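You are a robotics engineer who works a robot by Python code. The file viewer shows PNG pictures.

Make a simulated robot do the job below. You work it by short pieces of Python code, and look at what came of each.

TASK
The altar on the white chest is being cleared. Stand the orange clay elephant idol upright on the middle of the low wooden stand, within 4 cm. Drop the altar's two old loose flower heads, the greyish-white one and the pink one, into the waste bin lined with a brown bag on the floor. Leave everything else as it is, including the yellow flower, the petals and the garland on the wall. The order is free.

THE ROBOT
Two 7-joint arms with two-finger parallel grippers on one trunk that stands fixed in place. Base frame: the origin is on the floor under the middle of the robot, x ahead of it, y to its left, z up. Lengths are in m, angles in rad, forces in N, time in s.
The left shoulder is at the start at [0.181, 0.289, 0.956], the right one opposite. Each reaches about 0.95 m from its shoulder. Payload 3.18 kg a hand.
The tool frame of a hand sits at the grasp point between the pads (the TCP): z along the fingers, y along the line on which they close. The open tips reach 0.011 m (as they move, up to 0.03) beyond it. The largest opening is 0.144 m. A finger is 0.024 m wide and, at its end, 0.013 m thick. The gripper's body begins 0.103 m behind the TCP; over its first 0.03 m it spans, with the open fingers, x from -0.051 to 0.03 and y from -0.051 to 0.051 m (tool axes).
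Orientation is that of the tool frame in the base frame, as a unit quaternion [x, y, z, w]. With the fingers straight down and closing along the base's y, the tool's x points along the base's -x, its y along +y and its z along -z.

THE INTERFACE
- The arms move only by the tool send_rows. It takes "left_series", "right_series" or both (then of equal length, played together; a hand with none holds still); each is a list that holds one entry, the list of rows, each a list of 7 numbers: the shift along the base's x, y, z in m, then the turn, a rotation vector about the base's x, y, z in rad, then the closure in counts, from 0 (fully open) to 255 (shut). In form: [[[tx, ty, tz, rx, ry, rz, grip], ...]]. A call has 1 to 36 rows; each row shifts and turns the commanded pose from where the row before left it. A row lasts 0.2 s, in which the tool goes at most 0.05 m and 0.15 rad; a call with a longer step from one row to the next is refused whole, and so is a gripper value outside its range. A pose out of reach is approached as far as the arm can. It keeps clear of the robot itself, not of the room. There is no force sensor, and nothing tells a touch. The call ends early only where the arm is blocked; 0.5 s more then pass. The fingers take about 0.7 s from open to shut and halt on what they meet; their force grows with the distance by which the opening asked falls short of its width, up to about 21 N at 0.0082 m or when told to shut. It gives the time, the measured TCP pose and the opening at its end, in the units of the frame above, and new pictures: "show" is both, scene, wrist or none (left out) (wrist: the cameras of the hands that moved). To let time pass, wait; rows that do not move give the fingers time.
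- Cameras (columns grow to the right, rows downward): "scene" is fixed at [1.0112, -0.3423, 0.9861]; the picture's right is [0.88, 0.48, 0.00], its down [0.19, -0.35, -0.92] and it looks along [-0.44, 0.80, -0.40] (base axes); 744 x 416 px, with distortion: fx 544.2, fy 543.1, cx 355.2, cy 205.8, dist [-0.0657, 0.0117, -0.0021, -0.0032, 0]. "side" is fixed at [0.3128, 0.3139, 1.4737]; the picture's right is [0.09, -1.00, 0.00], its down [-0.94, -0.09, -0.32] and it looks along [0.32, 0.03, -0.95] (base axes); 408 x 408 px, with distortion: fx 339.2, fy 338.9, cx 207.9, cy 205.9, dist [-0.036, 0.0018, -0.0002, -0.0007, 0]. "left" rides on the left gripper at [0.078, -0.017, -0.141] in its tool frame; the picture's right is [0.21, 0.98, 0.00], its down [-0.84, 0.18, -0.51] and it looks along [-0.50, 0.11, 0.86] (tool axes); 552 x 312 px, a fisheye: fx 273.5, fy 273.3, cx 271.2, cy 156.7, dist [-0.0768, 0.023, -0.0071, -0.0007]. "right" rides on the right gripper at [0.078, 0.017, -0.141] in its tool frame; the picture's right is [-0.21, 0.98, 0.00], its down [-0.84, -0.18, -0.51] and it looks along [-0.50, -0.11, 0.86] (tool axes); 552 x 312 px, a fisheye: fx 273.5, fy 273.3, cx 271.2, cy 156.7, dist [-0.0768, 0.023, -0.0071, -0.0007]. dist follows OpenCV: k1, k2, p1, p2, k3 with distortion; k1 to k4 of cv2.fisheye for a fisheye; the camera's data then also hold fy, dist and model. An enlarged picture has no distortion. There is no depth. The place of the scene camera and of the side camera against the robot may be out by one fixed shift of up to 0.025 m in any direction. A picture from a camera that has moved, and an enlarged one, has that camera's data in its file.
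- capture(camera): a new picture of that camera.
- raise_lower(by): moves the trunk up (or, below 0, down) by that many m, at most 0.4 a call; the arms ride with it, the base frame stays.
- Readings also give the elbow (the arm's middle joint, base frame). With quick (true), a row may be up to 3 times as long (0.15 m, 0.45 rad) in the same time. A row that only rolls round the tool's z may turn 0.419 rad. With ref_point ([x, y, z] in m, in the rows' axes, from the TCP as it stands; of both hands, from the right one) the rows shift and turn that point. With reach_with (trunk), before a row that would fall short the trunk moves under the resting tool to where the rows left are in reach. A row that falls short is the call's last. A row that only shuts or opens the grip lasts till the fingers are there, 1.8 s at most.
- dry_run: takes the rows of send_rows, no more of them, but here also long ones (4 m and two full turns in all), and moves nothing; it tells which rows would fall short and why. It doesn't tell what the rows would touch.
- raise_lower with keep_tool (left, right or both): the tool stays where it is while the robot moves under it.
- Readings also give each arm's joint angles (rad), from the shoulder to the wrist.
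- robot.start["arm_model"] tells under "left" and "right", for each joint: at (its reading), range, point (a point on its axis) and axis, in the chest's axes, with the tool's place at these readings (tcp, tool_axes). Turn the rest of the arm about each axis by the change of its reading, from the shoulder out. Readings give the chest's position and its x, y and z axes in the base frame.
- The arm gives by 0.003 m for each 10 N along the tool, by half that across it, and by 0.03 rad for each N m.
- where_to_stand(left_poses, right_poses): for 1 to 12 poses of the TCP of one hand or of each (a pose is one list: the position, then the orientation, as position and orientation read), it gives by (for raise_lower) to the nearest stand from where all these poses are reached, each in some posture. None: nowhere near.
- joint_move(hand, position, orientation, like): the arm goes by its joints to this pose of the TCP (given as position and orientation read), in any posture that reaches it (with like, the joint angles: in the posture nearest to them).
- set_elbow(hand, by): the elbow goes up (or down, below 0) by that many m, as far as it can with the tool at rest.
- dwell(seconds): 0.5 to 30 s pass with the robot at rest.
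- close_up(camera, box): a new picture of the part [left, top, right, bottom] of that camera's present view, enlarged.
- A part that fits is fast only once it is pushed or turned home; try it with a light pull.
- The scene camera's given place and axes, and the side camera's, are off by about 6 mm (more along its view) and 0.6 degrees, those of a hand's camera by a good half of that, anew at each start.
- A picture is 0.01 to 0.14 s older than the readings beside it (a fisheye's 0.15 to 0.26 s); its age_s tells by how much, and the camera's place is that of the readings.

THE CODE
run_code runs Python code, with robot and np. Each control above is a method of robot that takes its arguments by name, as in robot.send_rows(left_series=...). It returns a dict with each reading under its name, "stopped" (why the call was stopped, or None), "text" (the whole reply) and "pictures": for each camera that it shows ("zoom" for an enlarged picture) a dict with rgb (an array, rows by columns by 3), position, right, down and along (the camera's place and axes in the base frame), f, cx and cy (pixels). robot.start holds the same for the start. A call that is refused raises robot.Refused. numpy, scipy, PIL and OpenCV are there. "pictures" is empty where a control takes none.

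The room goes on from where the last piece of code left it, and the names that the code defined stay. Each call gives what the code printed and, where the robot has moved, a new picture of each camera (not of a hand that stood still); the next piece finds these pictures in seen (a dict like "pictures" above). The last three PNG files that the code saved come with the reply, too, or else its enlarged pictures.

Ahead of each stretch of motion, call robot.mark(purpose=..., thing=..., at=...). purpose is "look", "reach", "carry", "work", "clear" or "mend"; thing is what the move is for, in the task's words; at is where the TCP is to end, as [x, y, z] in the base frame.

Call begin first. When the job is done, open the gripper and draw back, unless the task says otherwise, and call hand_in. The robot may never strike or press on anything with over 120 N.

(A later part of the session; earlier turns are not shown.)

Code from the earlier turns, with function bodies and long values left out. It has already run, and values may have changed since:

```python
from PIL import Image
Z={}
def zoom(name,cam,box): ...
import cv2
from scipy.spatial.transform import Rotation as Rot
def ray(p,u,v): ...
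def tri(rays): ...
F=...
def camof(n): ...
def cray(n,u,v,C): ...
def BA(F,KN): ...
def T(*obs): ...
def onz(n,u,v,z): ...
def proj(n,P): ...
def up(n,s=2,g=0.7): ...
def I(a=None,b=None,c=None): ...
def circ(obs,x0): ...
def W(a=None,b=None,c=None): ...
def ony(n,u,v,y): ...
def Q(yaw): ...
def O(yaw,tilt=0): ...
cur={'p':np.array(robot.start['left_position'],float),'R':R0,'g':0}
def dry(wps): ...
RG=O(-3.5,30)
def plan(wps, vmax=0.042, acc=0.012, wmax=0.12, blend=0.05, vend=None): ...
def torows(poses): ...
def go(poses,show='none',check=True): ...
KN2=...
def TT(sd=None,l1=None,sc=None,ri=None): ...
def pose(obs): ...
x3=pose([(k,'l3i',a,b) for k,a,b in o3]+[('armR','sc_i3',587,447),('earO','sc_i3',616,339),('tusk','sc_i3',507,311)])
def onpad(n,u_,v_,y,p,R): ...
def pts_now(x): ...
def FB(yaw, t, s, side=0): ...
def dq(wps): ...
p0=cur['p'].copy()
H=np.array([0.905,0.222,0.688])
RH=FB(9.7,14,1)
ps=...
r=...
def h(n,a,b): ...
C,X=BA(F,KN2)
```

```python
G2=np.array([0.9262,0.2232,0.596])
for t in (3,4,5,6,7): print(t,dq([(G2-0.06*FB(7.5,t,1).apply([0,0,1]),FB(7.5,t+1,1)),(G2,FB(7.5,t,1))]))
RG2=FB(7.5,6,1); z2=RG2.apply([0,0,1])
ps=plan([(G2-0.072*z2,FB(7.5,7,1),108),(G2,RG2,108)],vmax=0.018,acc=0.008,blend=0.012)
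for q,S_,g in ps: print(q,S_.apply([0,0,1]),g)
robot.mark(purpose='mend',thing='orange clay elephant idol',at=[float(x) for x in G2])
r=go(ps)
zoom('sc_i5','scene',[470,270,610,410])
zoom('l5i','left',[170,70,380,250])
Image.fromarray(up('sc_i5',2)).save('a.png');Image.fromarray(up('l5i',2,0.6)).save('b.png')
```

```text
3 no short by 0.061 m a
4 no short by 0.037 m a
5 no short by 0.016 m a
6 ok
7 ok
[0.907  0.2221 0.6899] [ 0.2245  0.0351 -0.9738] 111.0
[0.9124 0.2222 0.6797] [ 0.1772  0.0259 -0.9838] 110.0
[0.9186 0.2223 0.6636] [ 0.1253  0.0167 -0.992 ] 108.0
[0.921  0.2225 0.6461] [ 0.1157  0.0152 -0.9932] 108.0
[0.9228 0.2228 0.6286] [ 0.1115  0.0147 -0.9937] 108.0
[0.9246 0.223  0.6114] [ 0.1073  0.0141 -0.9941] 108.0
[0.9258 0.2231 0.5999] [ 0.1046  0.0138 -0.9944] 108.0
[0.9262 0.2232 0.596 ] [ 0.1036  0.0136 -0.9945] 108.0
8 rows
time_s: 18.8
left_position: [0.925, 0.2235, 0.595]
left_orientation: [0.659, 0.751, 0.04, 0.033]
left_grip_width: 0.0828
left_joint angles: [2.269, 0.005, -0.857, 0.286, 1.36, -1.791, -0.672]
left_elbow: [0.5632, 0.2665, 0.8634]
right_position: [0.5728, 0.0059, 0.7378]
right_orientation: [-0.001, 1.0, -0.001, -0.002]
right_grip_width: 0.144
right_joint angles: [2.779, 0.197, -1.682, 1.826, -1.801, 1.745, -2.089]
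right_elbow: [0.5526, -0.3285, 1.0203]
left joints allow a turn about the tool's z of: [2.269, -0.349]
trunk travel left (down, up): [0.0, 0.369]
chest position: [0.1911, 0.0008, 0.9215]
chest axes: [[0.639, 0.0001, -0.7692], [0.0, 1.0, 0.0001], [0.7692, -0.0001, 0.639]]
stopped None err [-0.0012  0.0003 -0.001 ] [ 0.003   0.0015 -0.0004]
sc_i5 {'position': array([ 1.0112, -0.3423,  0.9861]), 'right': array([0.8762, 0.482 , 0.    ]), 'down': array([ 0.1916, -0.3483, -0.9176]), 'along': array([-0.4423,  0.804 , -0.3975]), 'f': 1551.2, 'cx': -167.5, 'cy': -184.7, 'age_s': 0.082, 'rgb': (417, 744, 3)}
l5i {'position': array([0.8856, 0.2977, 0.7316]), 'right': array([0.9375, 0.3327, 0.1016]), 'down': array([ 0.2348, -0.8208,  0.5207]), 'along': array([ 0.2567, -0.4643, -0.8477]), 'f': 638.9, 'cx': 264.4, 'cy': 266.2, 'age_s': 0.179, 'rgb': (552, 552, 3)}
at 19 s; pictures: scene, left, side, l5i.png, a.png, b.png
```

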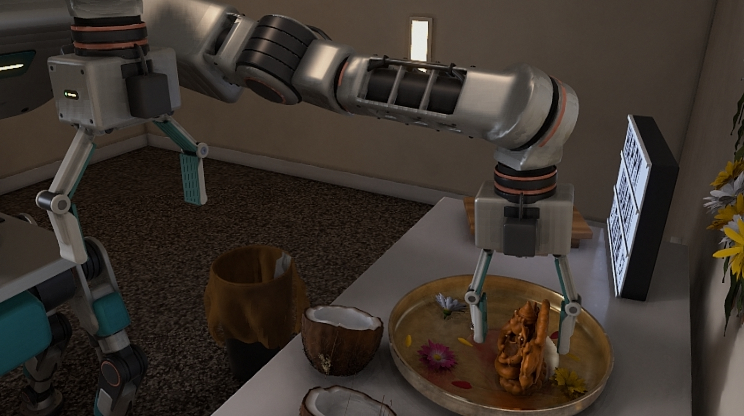

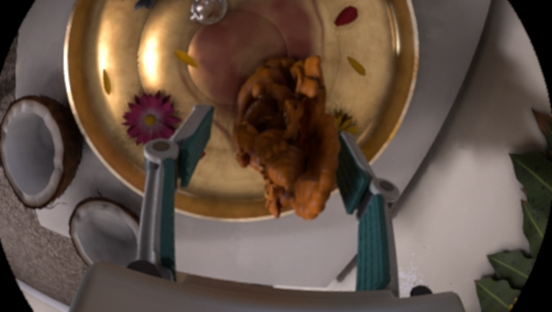

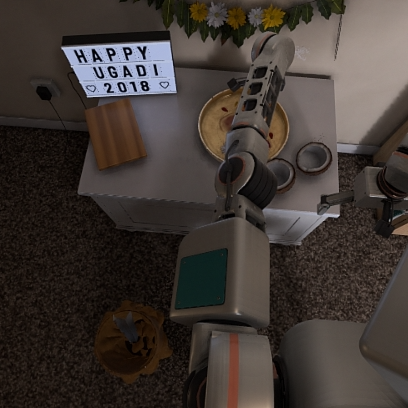

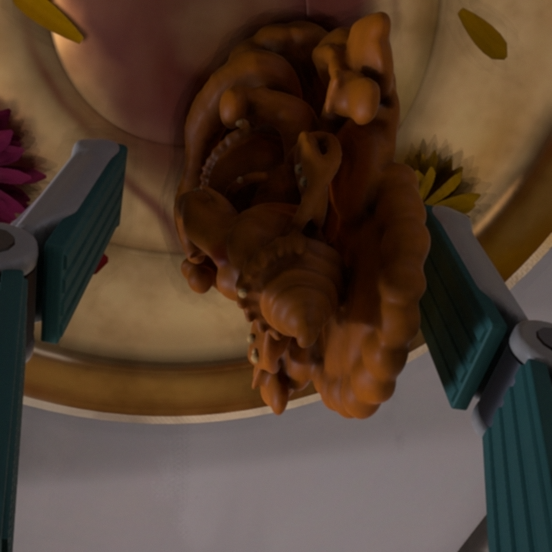

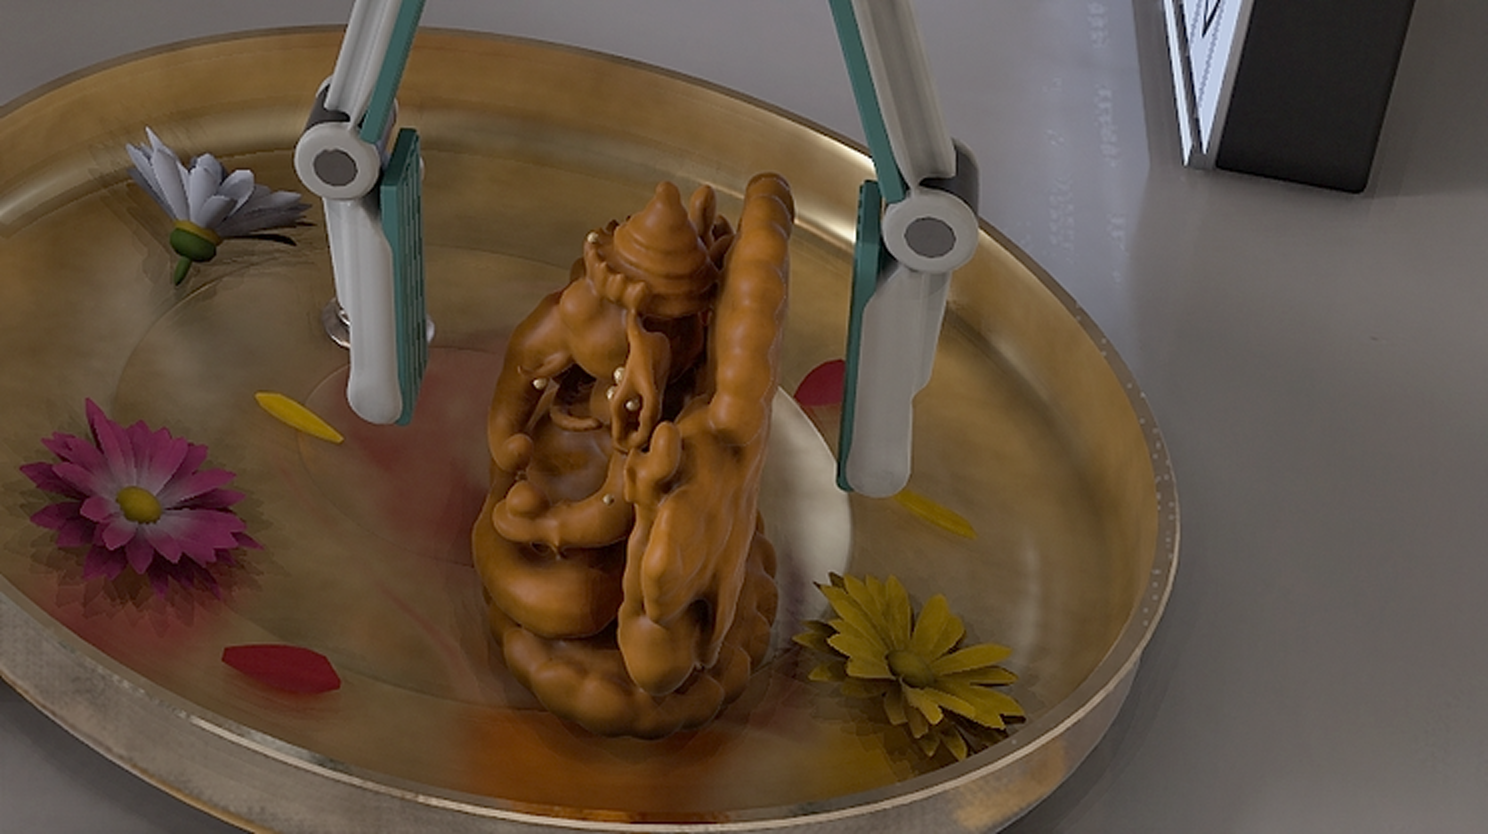

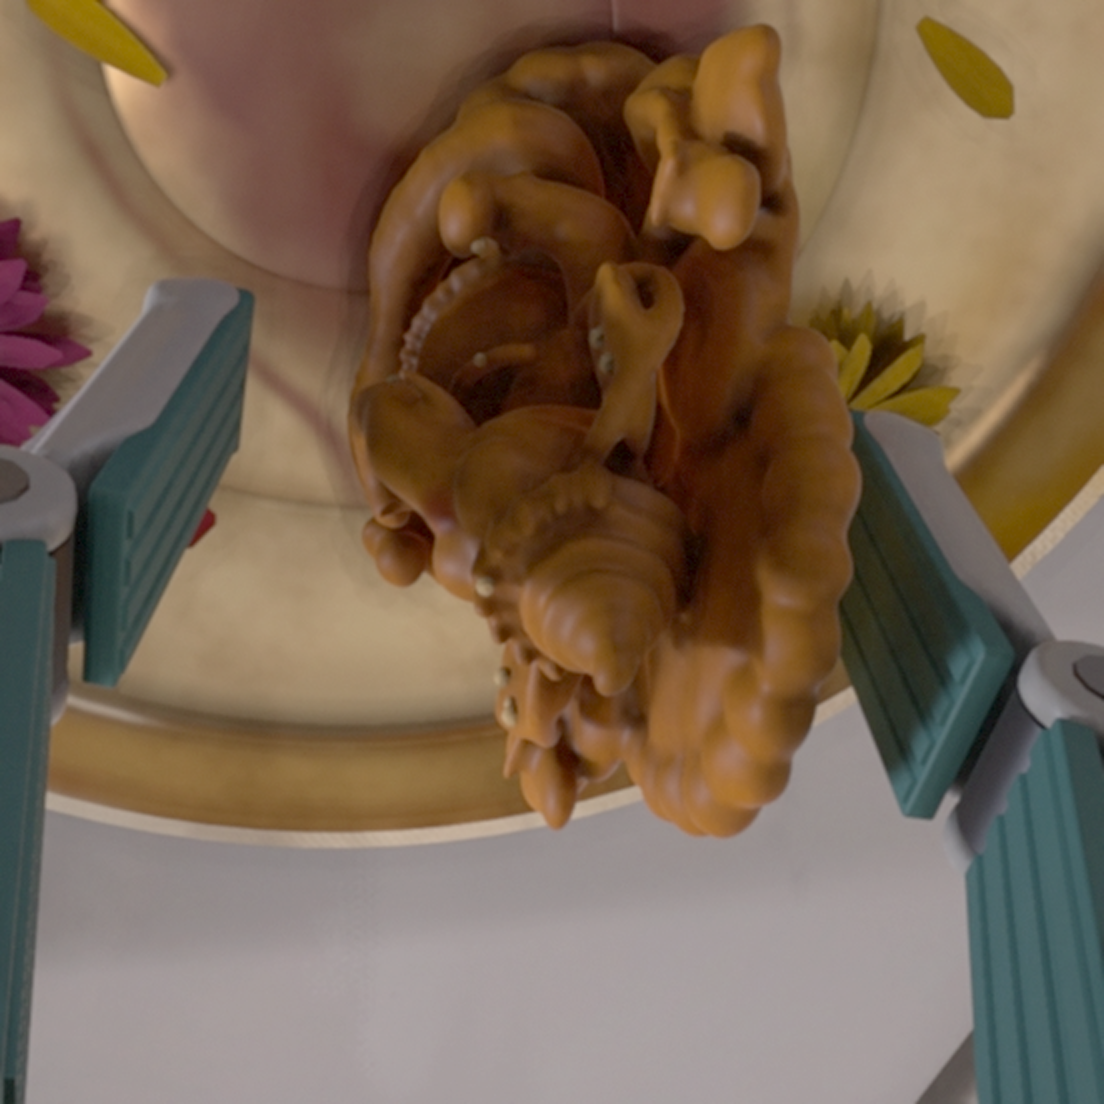

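```python
r=go([(G2,RG2,255)])
zoom('l6i','left',[170,70,380,250]); zoom('sc_i6','scene',[470,270,610,410])
Image.fromarray(up('sc_i6',2)).save('a.png')
if 0.04<r['left_grip_width']<0.062:
    robot.mark(purpose='carry',thing='orange clay elephant idol',at=[0.83,0.652,0.618])
    r=go(plan([(G2+np.array([-0.005,0,0.022]),RG2,255)],vmax=0.01,acc=0.006))
    zoom('l7i','left',[170,70,380,250]); zoom('sc_i7','scene',[470,270,610,410])
    Image.fromarray(up('sc_i7',2)).save('b.png');Image.fromarray(np.hstack([up('l6i',1.4,0.6),up('l7i',1.4,0.6)])).save('c.png')
```

```text
1 rows
time_s: 19.9
left_position: [0.9249, 0.2235, 0.5952]
left_orientation: [0.659, 0.75, 0.041, 0.034]
left_grip_width: 0.0564
left_joint angles: [2.265, 0.009, -0.857, 0.293, 1.36, -1.792, -0.668]
left_elbow: [0.5662, 0.2686, 0.8605]
right_position: [0.5727, 0.0059, 0.7378]
right_orientation: [-0.001, 1.0, -0.001, -0.002]
right_grip_width: 0.1433
right_joint angles: [2.779, 0.197, -1.684, 1.826, -1.801, 1.744, -2.089]
right_elbow: [0.5526, -0.3285, 1.0203]
left joints allow a turn about the tool's z of: [2.269, -0.349]
trunk travel left (down, up): [0.0, 0.369]
chest position: [0.1908, 0.0009, 0.9216]
chest axes: [[0.6393, 0.0, -0.7689], [0.0, 1.0, 0.0], [0.7689, 0.0, 0.6393]]
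stopped None err [-0.0013  0.0003 -0.0008] [ 0.0033 -0.0014 -0.0017]
l6i {'position': array([0.8853, 0.2978, 0.7318]), 'right': array([0.9374, 0.3327, 0.1024]), 'down': array([ 0.2343, -0.8206,  0.5211]), 'along': array([ 0.2575, -0.4645, -0.8473]), 'f': 638.9, 'cx': 264.4, 'cy': 266.2, 'age_s': 0.174, 'rgb': (552, 552, 3)}
sc_i6 {'position': array([ 1.0112, -0.3423,  0.9861]), 'right': array([0.8762, 0.482 , 0.    ]), 'down': array([ 0.1916, -0.3483, -0.9176]), 'along': array([-0.4423,  0.804 , -0.3975]), 'f': 1551.2, 'cx': -167.5, 'cy': -184.7, 'age_s': 0.11, 'rgb': (417, 744, 3)}
4 rows
time_s: 21.3
left_position: [0.9221, 0.2229, 0.6165]
left_orientation: [0.659, 0.751, 0.039, 0.034]
left_grip_width: 0.0564
left_joint angles: [2.241, 0.061, -0.826, 0.461, 1.4, -1.927, -0.545]
left_elbow: [0.5677, 0.2895, 0.8525]
right_position: [0.573, 0.0059, 0.7378]
right_orientation: [-0.001, 1.0, -0.001, -0.002]
right_grip_width: 0.1433
right_joint angles: [2.779, 0.197, -1.682, 1.826, -1.801, 1.745, -2.089]
right_elbow: [0.5502, -0.3307, 1.0203]
left joints allow a turn about the tool's z of: [2.443, -3.491]
trunk travel left (down, up): [0.0, 0.369]
chest position: [0.1912, 0.001, 0.9215]
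chest axes: [[0.6389, 0.0, -0.7693], [0.0, 1.0, -0.0001], [0.7693, 0.0001, 0.6389]]
stopped None err [ 0.0009 -0.0003 -0.0015] [ 0.0002  0.0013 -0.0006]
l7i {'position': array([0.881 , 0.2966, 0.7548]), 'right': array([0.9374, 0.3328, 0.1037]), 'down': array([ 0.2336, -0.8205,  0.5218]), 'along': array([ 0.2587, -0.4649, -0.8468]), 'f': 638.9, 'cx': 264.4, 'cy': 266.2, 'age_s': 0.168, 'rgb': (552, 552, 3)}
sc_i7 {'position': array([ 1.0112, -0.3423,  0.9861]), 'right': array([0.8762, 0.482 , 0.    ]), 'down': array([ 0.1916, -0.3483, -0.9176]), 'along': array([-0.4423,  0.804 , -0.3975]), 'f': 1551.2, 'cx': -167.5, 'cy': -184.7, 'age_s': 0.104, 'rgb': (417, 744, 3)}
at 21 s; pictures: scene, left, side, sc_i7.png, b.png, c.png
```

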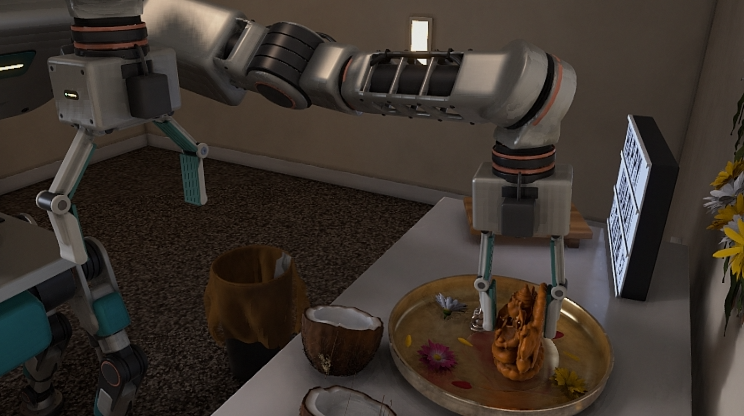

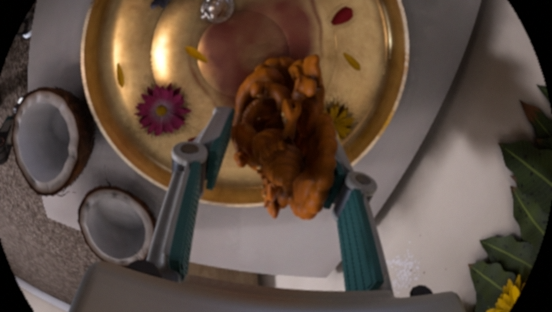

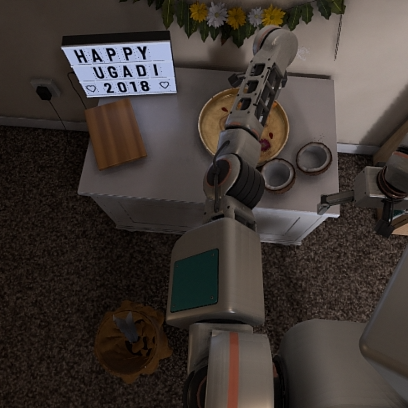

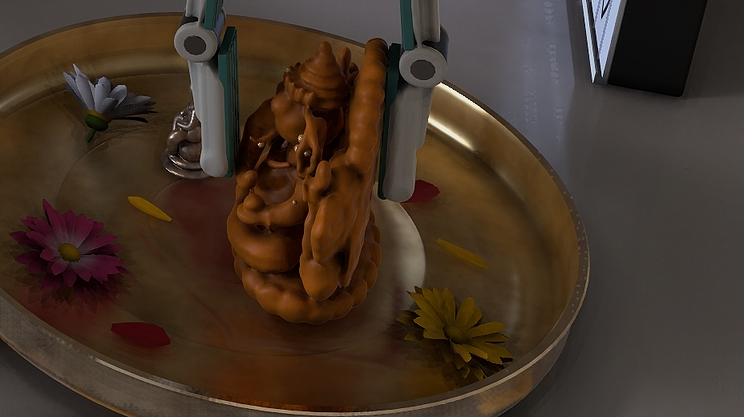

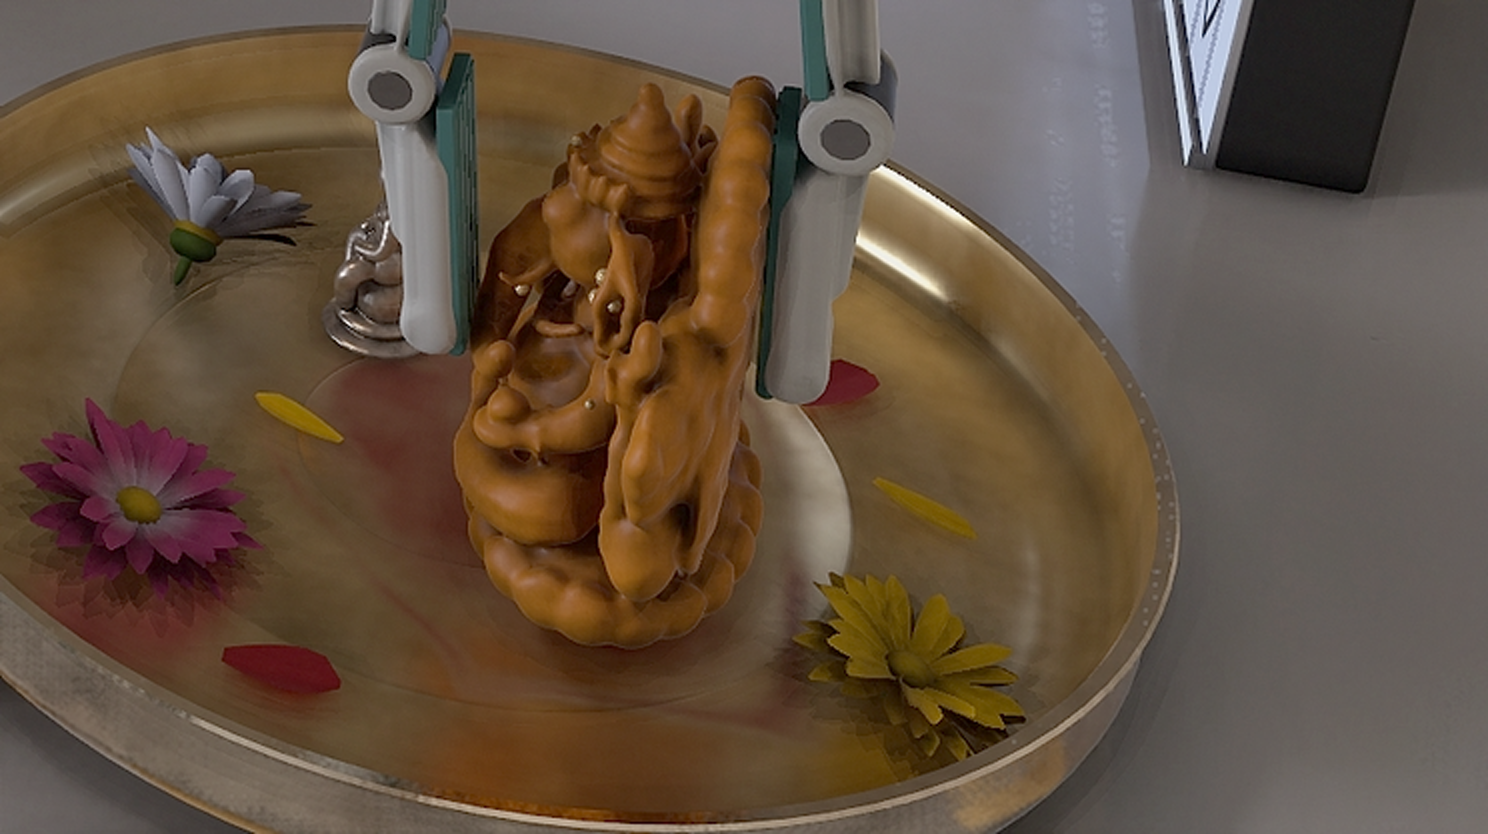

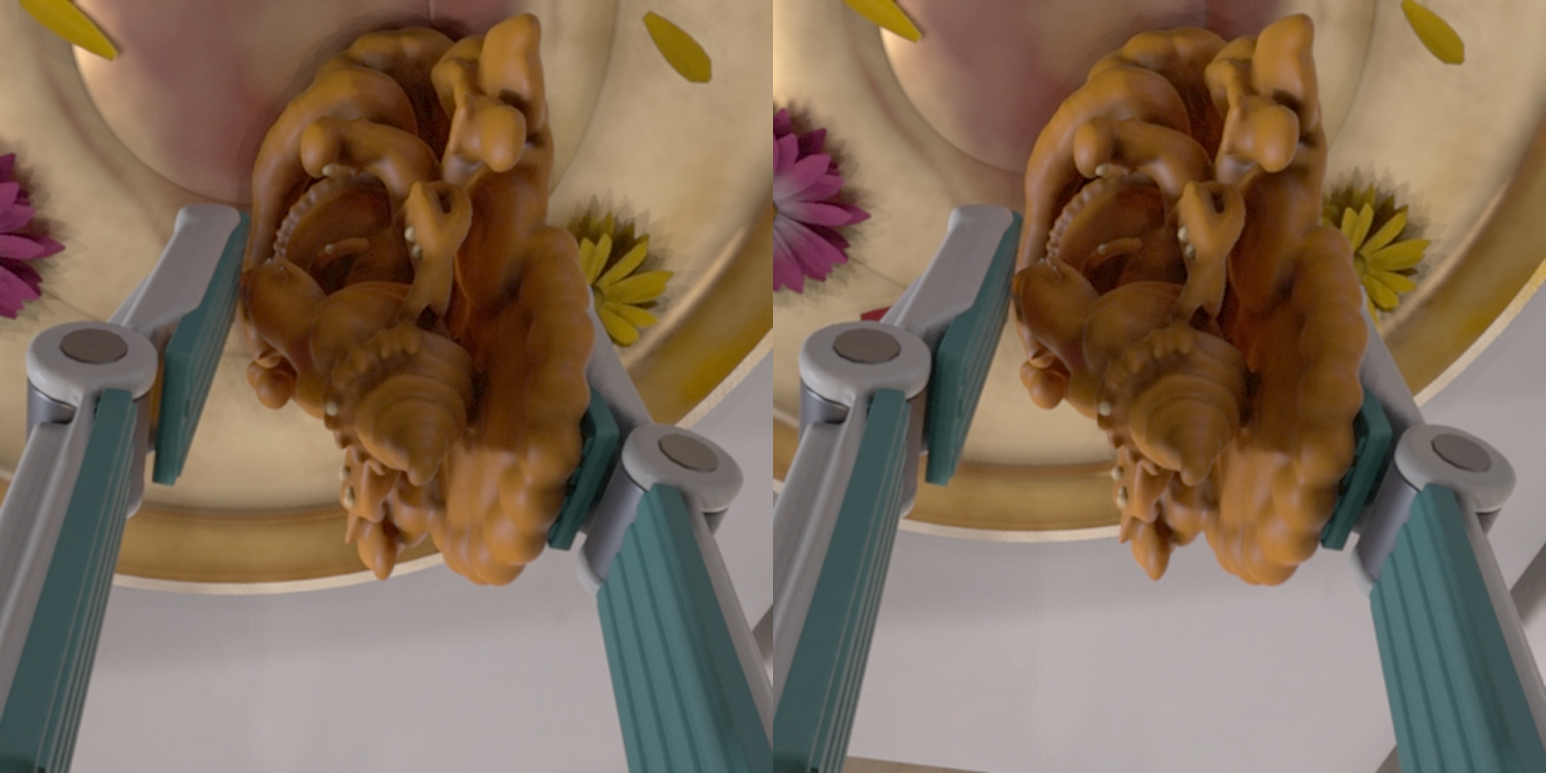

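```python
stand=np.mean([X[k] for k in ['standNR','standFR','standFL','standNL']],axis=0); print('stand',stand)
RS2=FB(24,6,1); n=np.array([np.cos(np.radians(24)),np.sin(np.radians(24)),0])
S2=stand-0.007*n; S2[2]=0.6175
print(S2)
ps=plan([(np.array([0.912,0.226,0.678]),RG2,255),(S2+np.array([-0.002,-0.003,0.055]),RS2,255),(S2,RS2,255)],vmax=0.032,acc=0.007,vend=0.003,blend=[0.03,0.035])
for q,S_,g in ps: print(q)
robot.mark(purpose='carry',thing='orange clay elephant idol',at=[float(x) for x in S2])
r=go(ps)
if r:
    zoom('l8i','left',[170,70,380,250]); zoom('sc_i8','scene',[450,140,610,255]); zoom('sd_y8','side',[225,80,285,140])
    Image.fromarray(up('sc_i8',2)).save('a.png');Image.fromarray(np.hstack([up('l7i',1.4,0.6),up('l8i',1.4,0.6)])).save('b.png');Image.fromarray(up('sd_y8',2.5)).save('c.png')
```

```text
stand [0.8349 0.6552 0.5436]
[0.8285 0.6524 0.6175]
[0.9207 0.2234 0.6213]
[0.9192 0.2238 0.631 ]
[0.9168 0.2246 0.647 ]
[0.9125 0.2308 0.668 ]
[0.9059 0.2562 0.6776]
[0.8998 0.2863 0.6772]
[0.8937 0.3165 0.6768]
[0.8876 0.3466 0.6764]
[0.8815 0.3767 0.676 ]
[0.8755 0.4069 0.6757]
[0.8694 0.437  0.6753]
[0.8633 0.4672 0.6749]
[0.8572 0.4973 0.6745]
[0.8511 0.5274 0.6741]
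[0.8453 0.556  0.6737]
[0.8401 0.5819 0.6734]
[0.8354 0.6051 0.6731]
[0.8313 0.6255 0.6721]
[0.8284 0.6418 0.6652]
[0.8274 0.6497 0.6525]
[0.8277 0.6511 0.64  ]
[0.828  0.6517 0.6302]
[0.8283 0.6521 0.6232]
[0.8284 0.6523 0.619 ]
[0.8285 0.6524 0.6175]
25 rows
time_s: 26.7
left_position: [0.8304, 0.6519, 0.6157]
left_orientation: [0.544, 0.837, 0.043, 0.027]
left_grip_width: 0.0564
left_joint angles: [2.204, 0.649, -0.632, 0.394, 1.372, -1.895, -0.932]
left_elbow: [0.5052, 0.493, 0.8565]
right_position: [0.5728, 0.0059, 0.7379]
right_orientation: [-0.001, 1.0, -0.001, -0.001]
right_grip_width: 0.1433
right_joint angles: [2.779, 0.197, -1.682, 1.826, -1.801, 1.745, -2.089]
right_elbow: [0.5528, -0.3304, 1.0214]
left joints allow a turn about the tool's z of: [2.094, -3.84]
trunk travel left (down, up): [0.0, 0.369]
chest position: [0.191, 0.0009, 0.9215]
chest axes: [[0.639, 0.0, -0.7692], [0.0, 1.0, 0.0], [0.7692, 0.0, 0.639]]
stopped None err [ 0.0019 -0.0005 -0.0018] [ 0.0002  0.0035 -0.0007]
l8i {'position': array([0.77  , 0.7114, 0.7554]), 'right': array([0.8043, 0.586 , 0.0988]), 'down': array([ 0.4591, -0.7182,  0.5229]), 'along': array([ 0.3775, -0.3752, -0.8467]), 'f': 638.9, 'cx': 264.4, 'cy': 266.2, 'age_s': 0.16, 'rgb': (552, 552, 3)}
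sc_i8 {'position': array([ 1.0112, -0.3423,  0.9861]), 'right': array([0.8762, 0.482 , 0.    ]), 'down': array([ 0.1916, -0.3483, -0.9176]), 'along': array([-0.4423,  0.804 , -0.3975]), 'f': 1933.4, 'cx': -259.0, 'cy': 237.5, 'age_s': 0.096, 'rgb': (417, 744, 3)}
sd_y8 {'position': array([0.3128, 0.3139, 1.4737]), 'right': array([ 0.0921, -0.9957,  0.    ]), 'down': array([-0.9432, -0.0873, -0.3205]), 'along': array([ 0.3192,  0.0295, -0.9472]), 'f': 2272.7, 'cx': -113.7, 'cy': 850.2, 'age_s': 0.097, 'rgb': (408, 408, 3)}
at 27 s; pictures: scene, left, side, a.png, b.png, c.png
```

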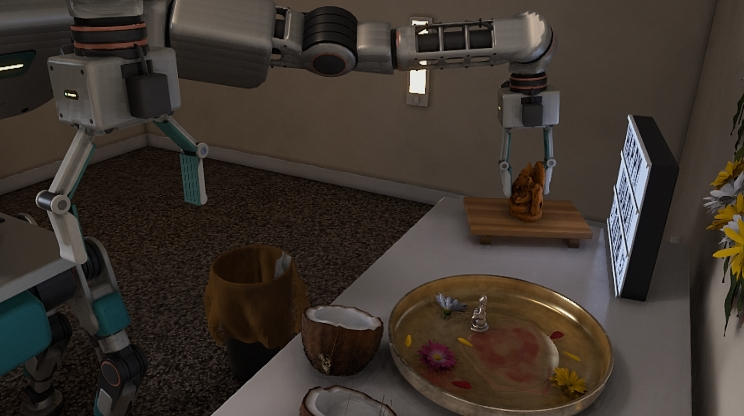

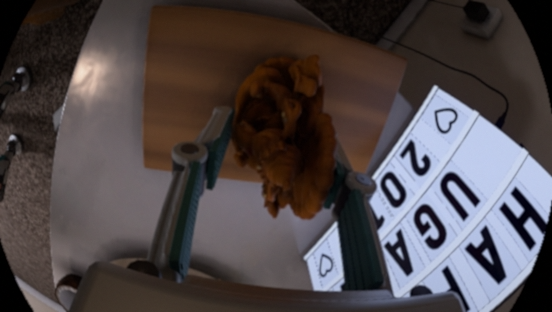

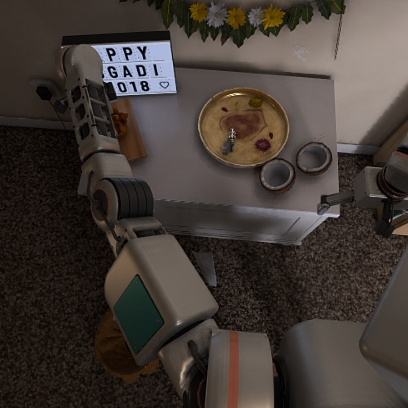

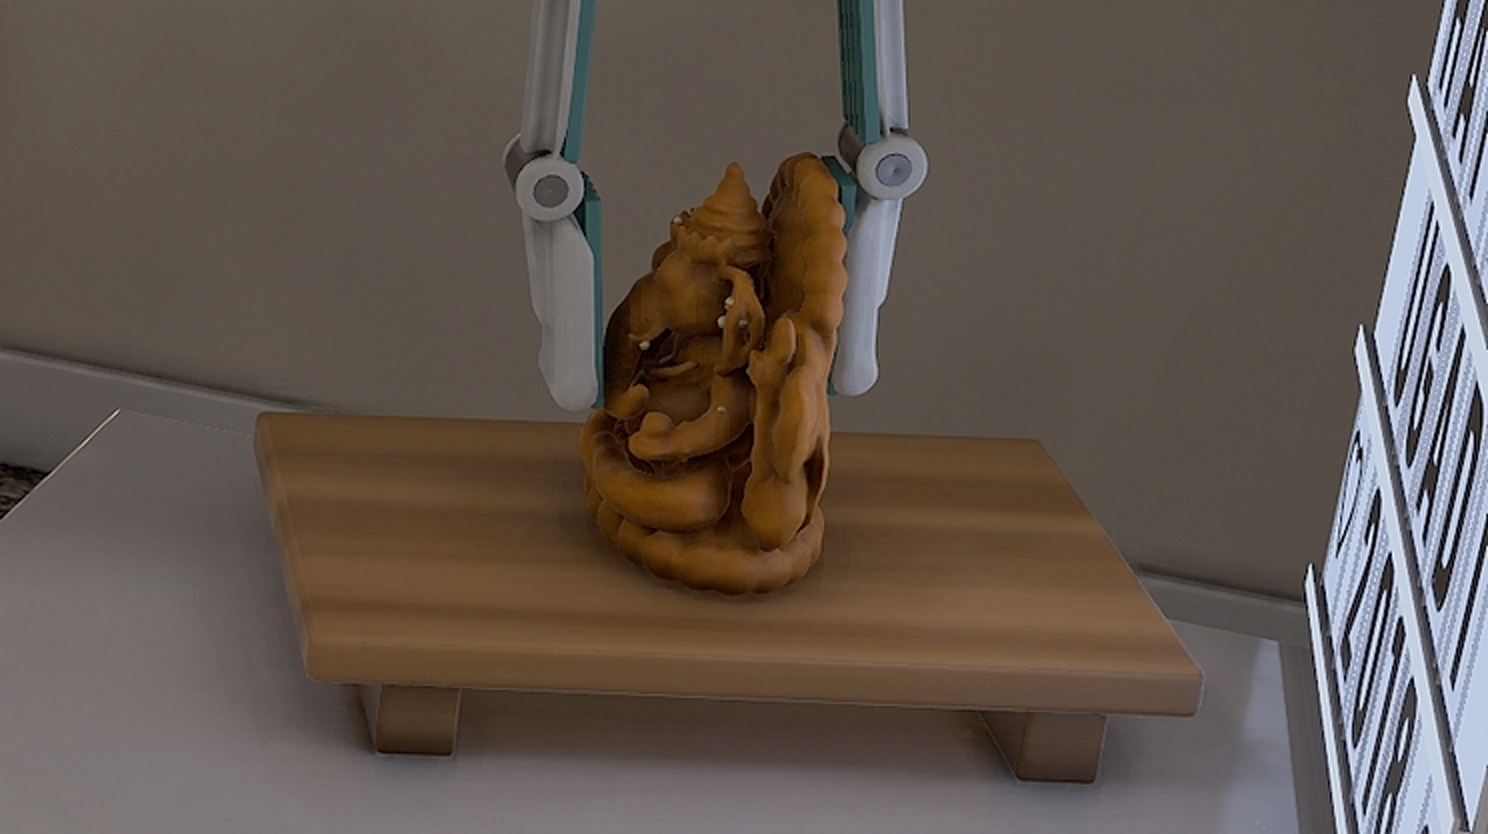

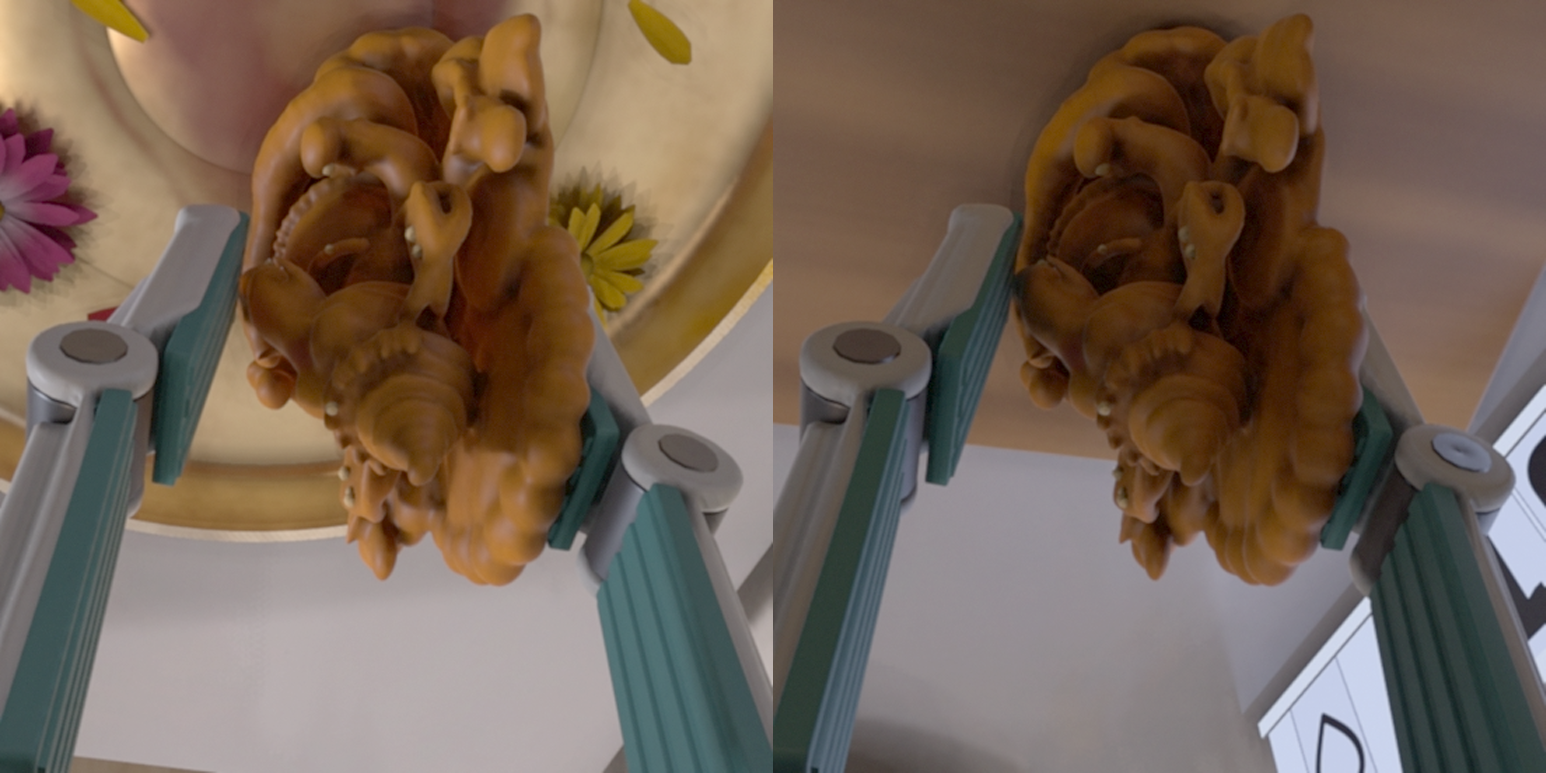

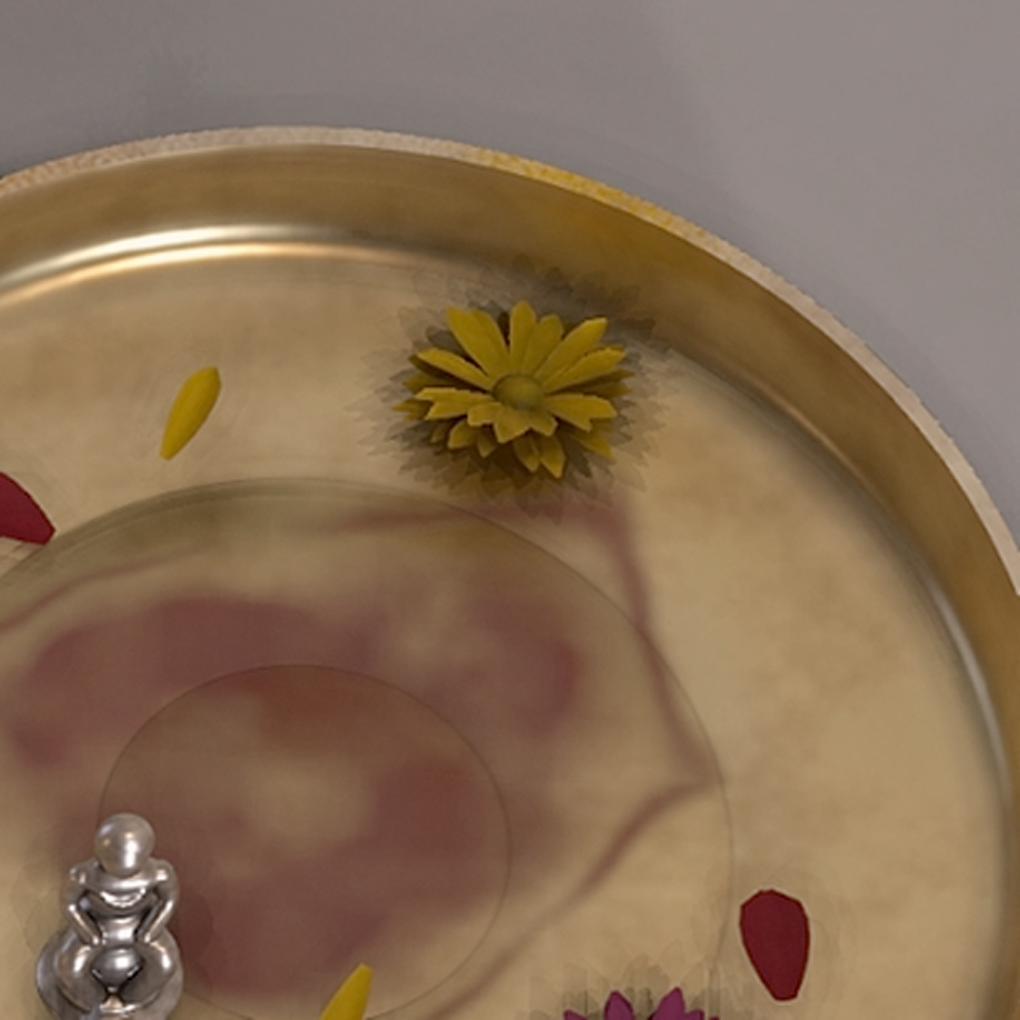

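```python
zoom('sd_y','side',[240,86,272,118]); zoom('sc_y','scene',[530,355,600,405])
aft={'a':(570,392),'a2':(622,470),'a3':(575,338),'b':(578,275),'c':(553,240),'c2':(532,230),'d':(618,208),'e':(678,212),'f':(745,212),'g':(875,267),'h':(928,325),'i':(1075,420),'j':(1090,490),'k0':(1108,595),'k':(1052,630),'l':(972,598),'m2':(870,617),'m':(800,565),
'o1':(498,340),'o2':(476,385),'o3':(520,492),'o4':(607,535),'o5':(755,617),'o6':(820,655),'o7':(850,705),'o8':(945,712),'ctr':(795,465)}
im=up('sd_y',3,0.6).copy()
for k,(a,b) in aft.items():
    o,d=cray('sc_y3',a/2,b/2,C)
    P=np.array([o+d*(z-o[2])/d[2] for z in (0.52,0.56)]); q=proj('sd_y',P)*3+1
    col=tuple(int(x) for x in np.random.RandomState(len(k)*7+ord(k[-1])+ord(k[0])).randint(0,255,3))
    cv2.line(im,tuple(q[0].astype(int)),tuple(q[1].astype(int)),col,1,cv2.LINE_AA); cv2.putText(im,k,tuple(q[1].astype(int)),0,0.6,(0,0,255),2)
Image.fromarray(im).save('a.png');Image.fromarray(up('sd_y',3,0.6)).save('b.png')
im=Z['sc_idol2']['rgb'][280:417,450:660]; Image.fromarray(cv2.resize((255*(im/255.)**0.55).astype(np.uint8),None,fx=6,fy=6,interpolation=cv2.INTER_LANCZOS4)).save('c.png')
```

```text
sd_y {'position': array([0.3128, 0.3139, 1.4737]), 'right': array([ 0.0921, -0.9957,  0.    ]), 'down': array([-0.9432, -0.0873, -0.3205]), 'along': array([ 0.3192,  0.0295, -0.9472]), 'f': 4263.4, 'cx': -403.9, 'cy': 1517.0, 'age_s': 0.097, 'rgb': (408, 408, 3)}
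sc_y {'position': array([ 1.0112, -0.3423,  0.9861]), 'right': array([0.8762, 0.482 , 0.    ]), 'down': array([ 0.1916, -0.3483, -0.9176]), 'along': array([-0.4423,  0.804 , -0.3975]), 'f': 4241.9, 'cx': -1303.9, 'cy': -1185.1, 'age_s': 0.096, 'rgb': (417, 744, 3)}
at 27 s; pictures: a.png, b.png, c.png
```

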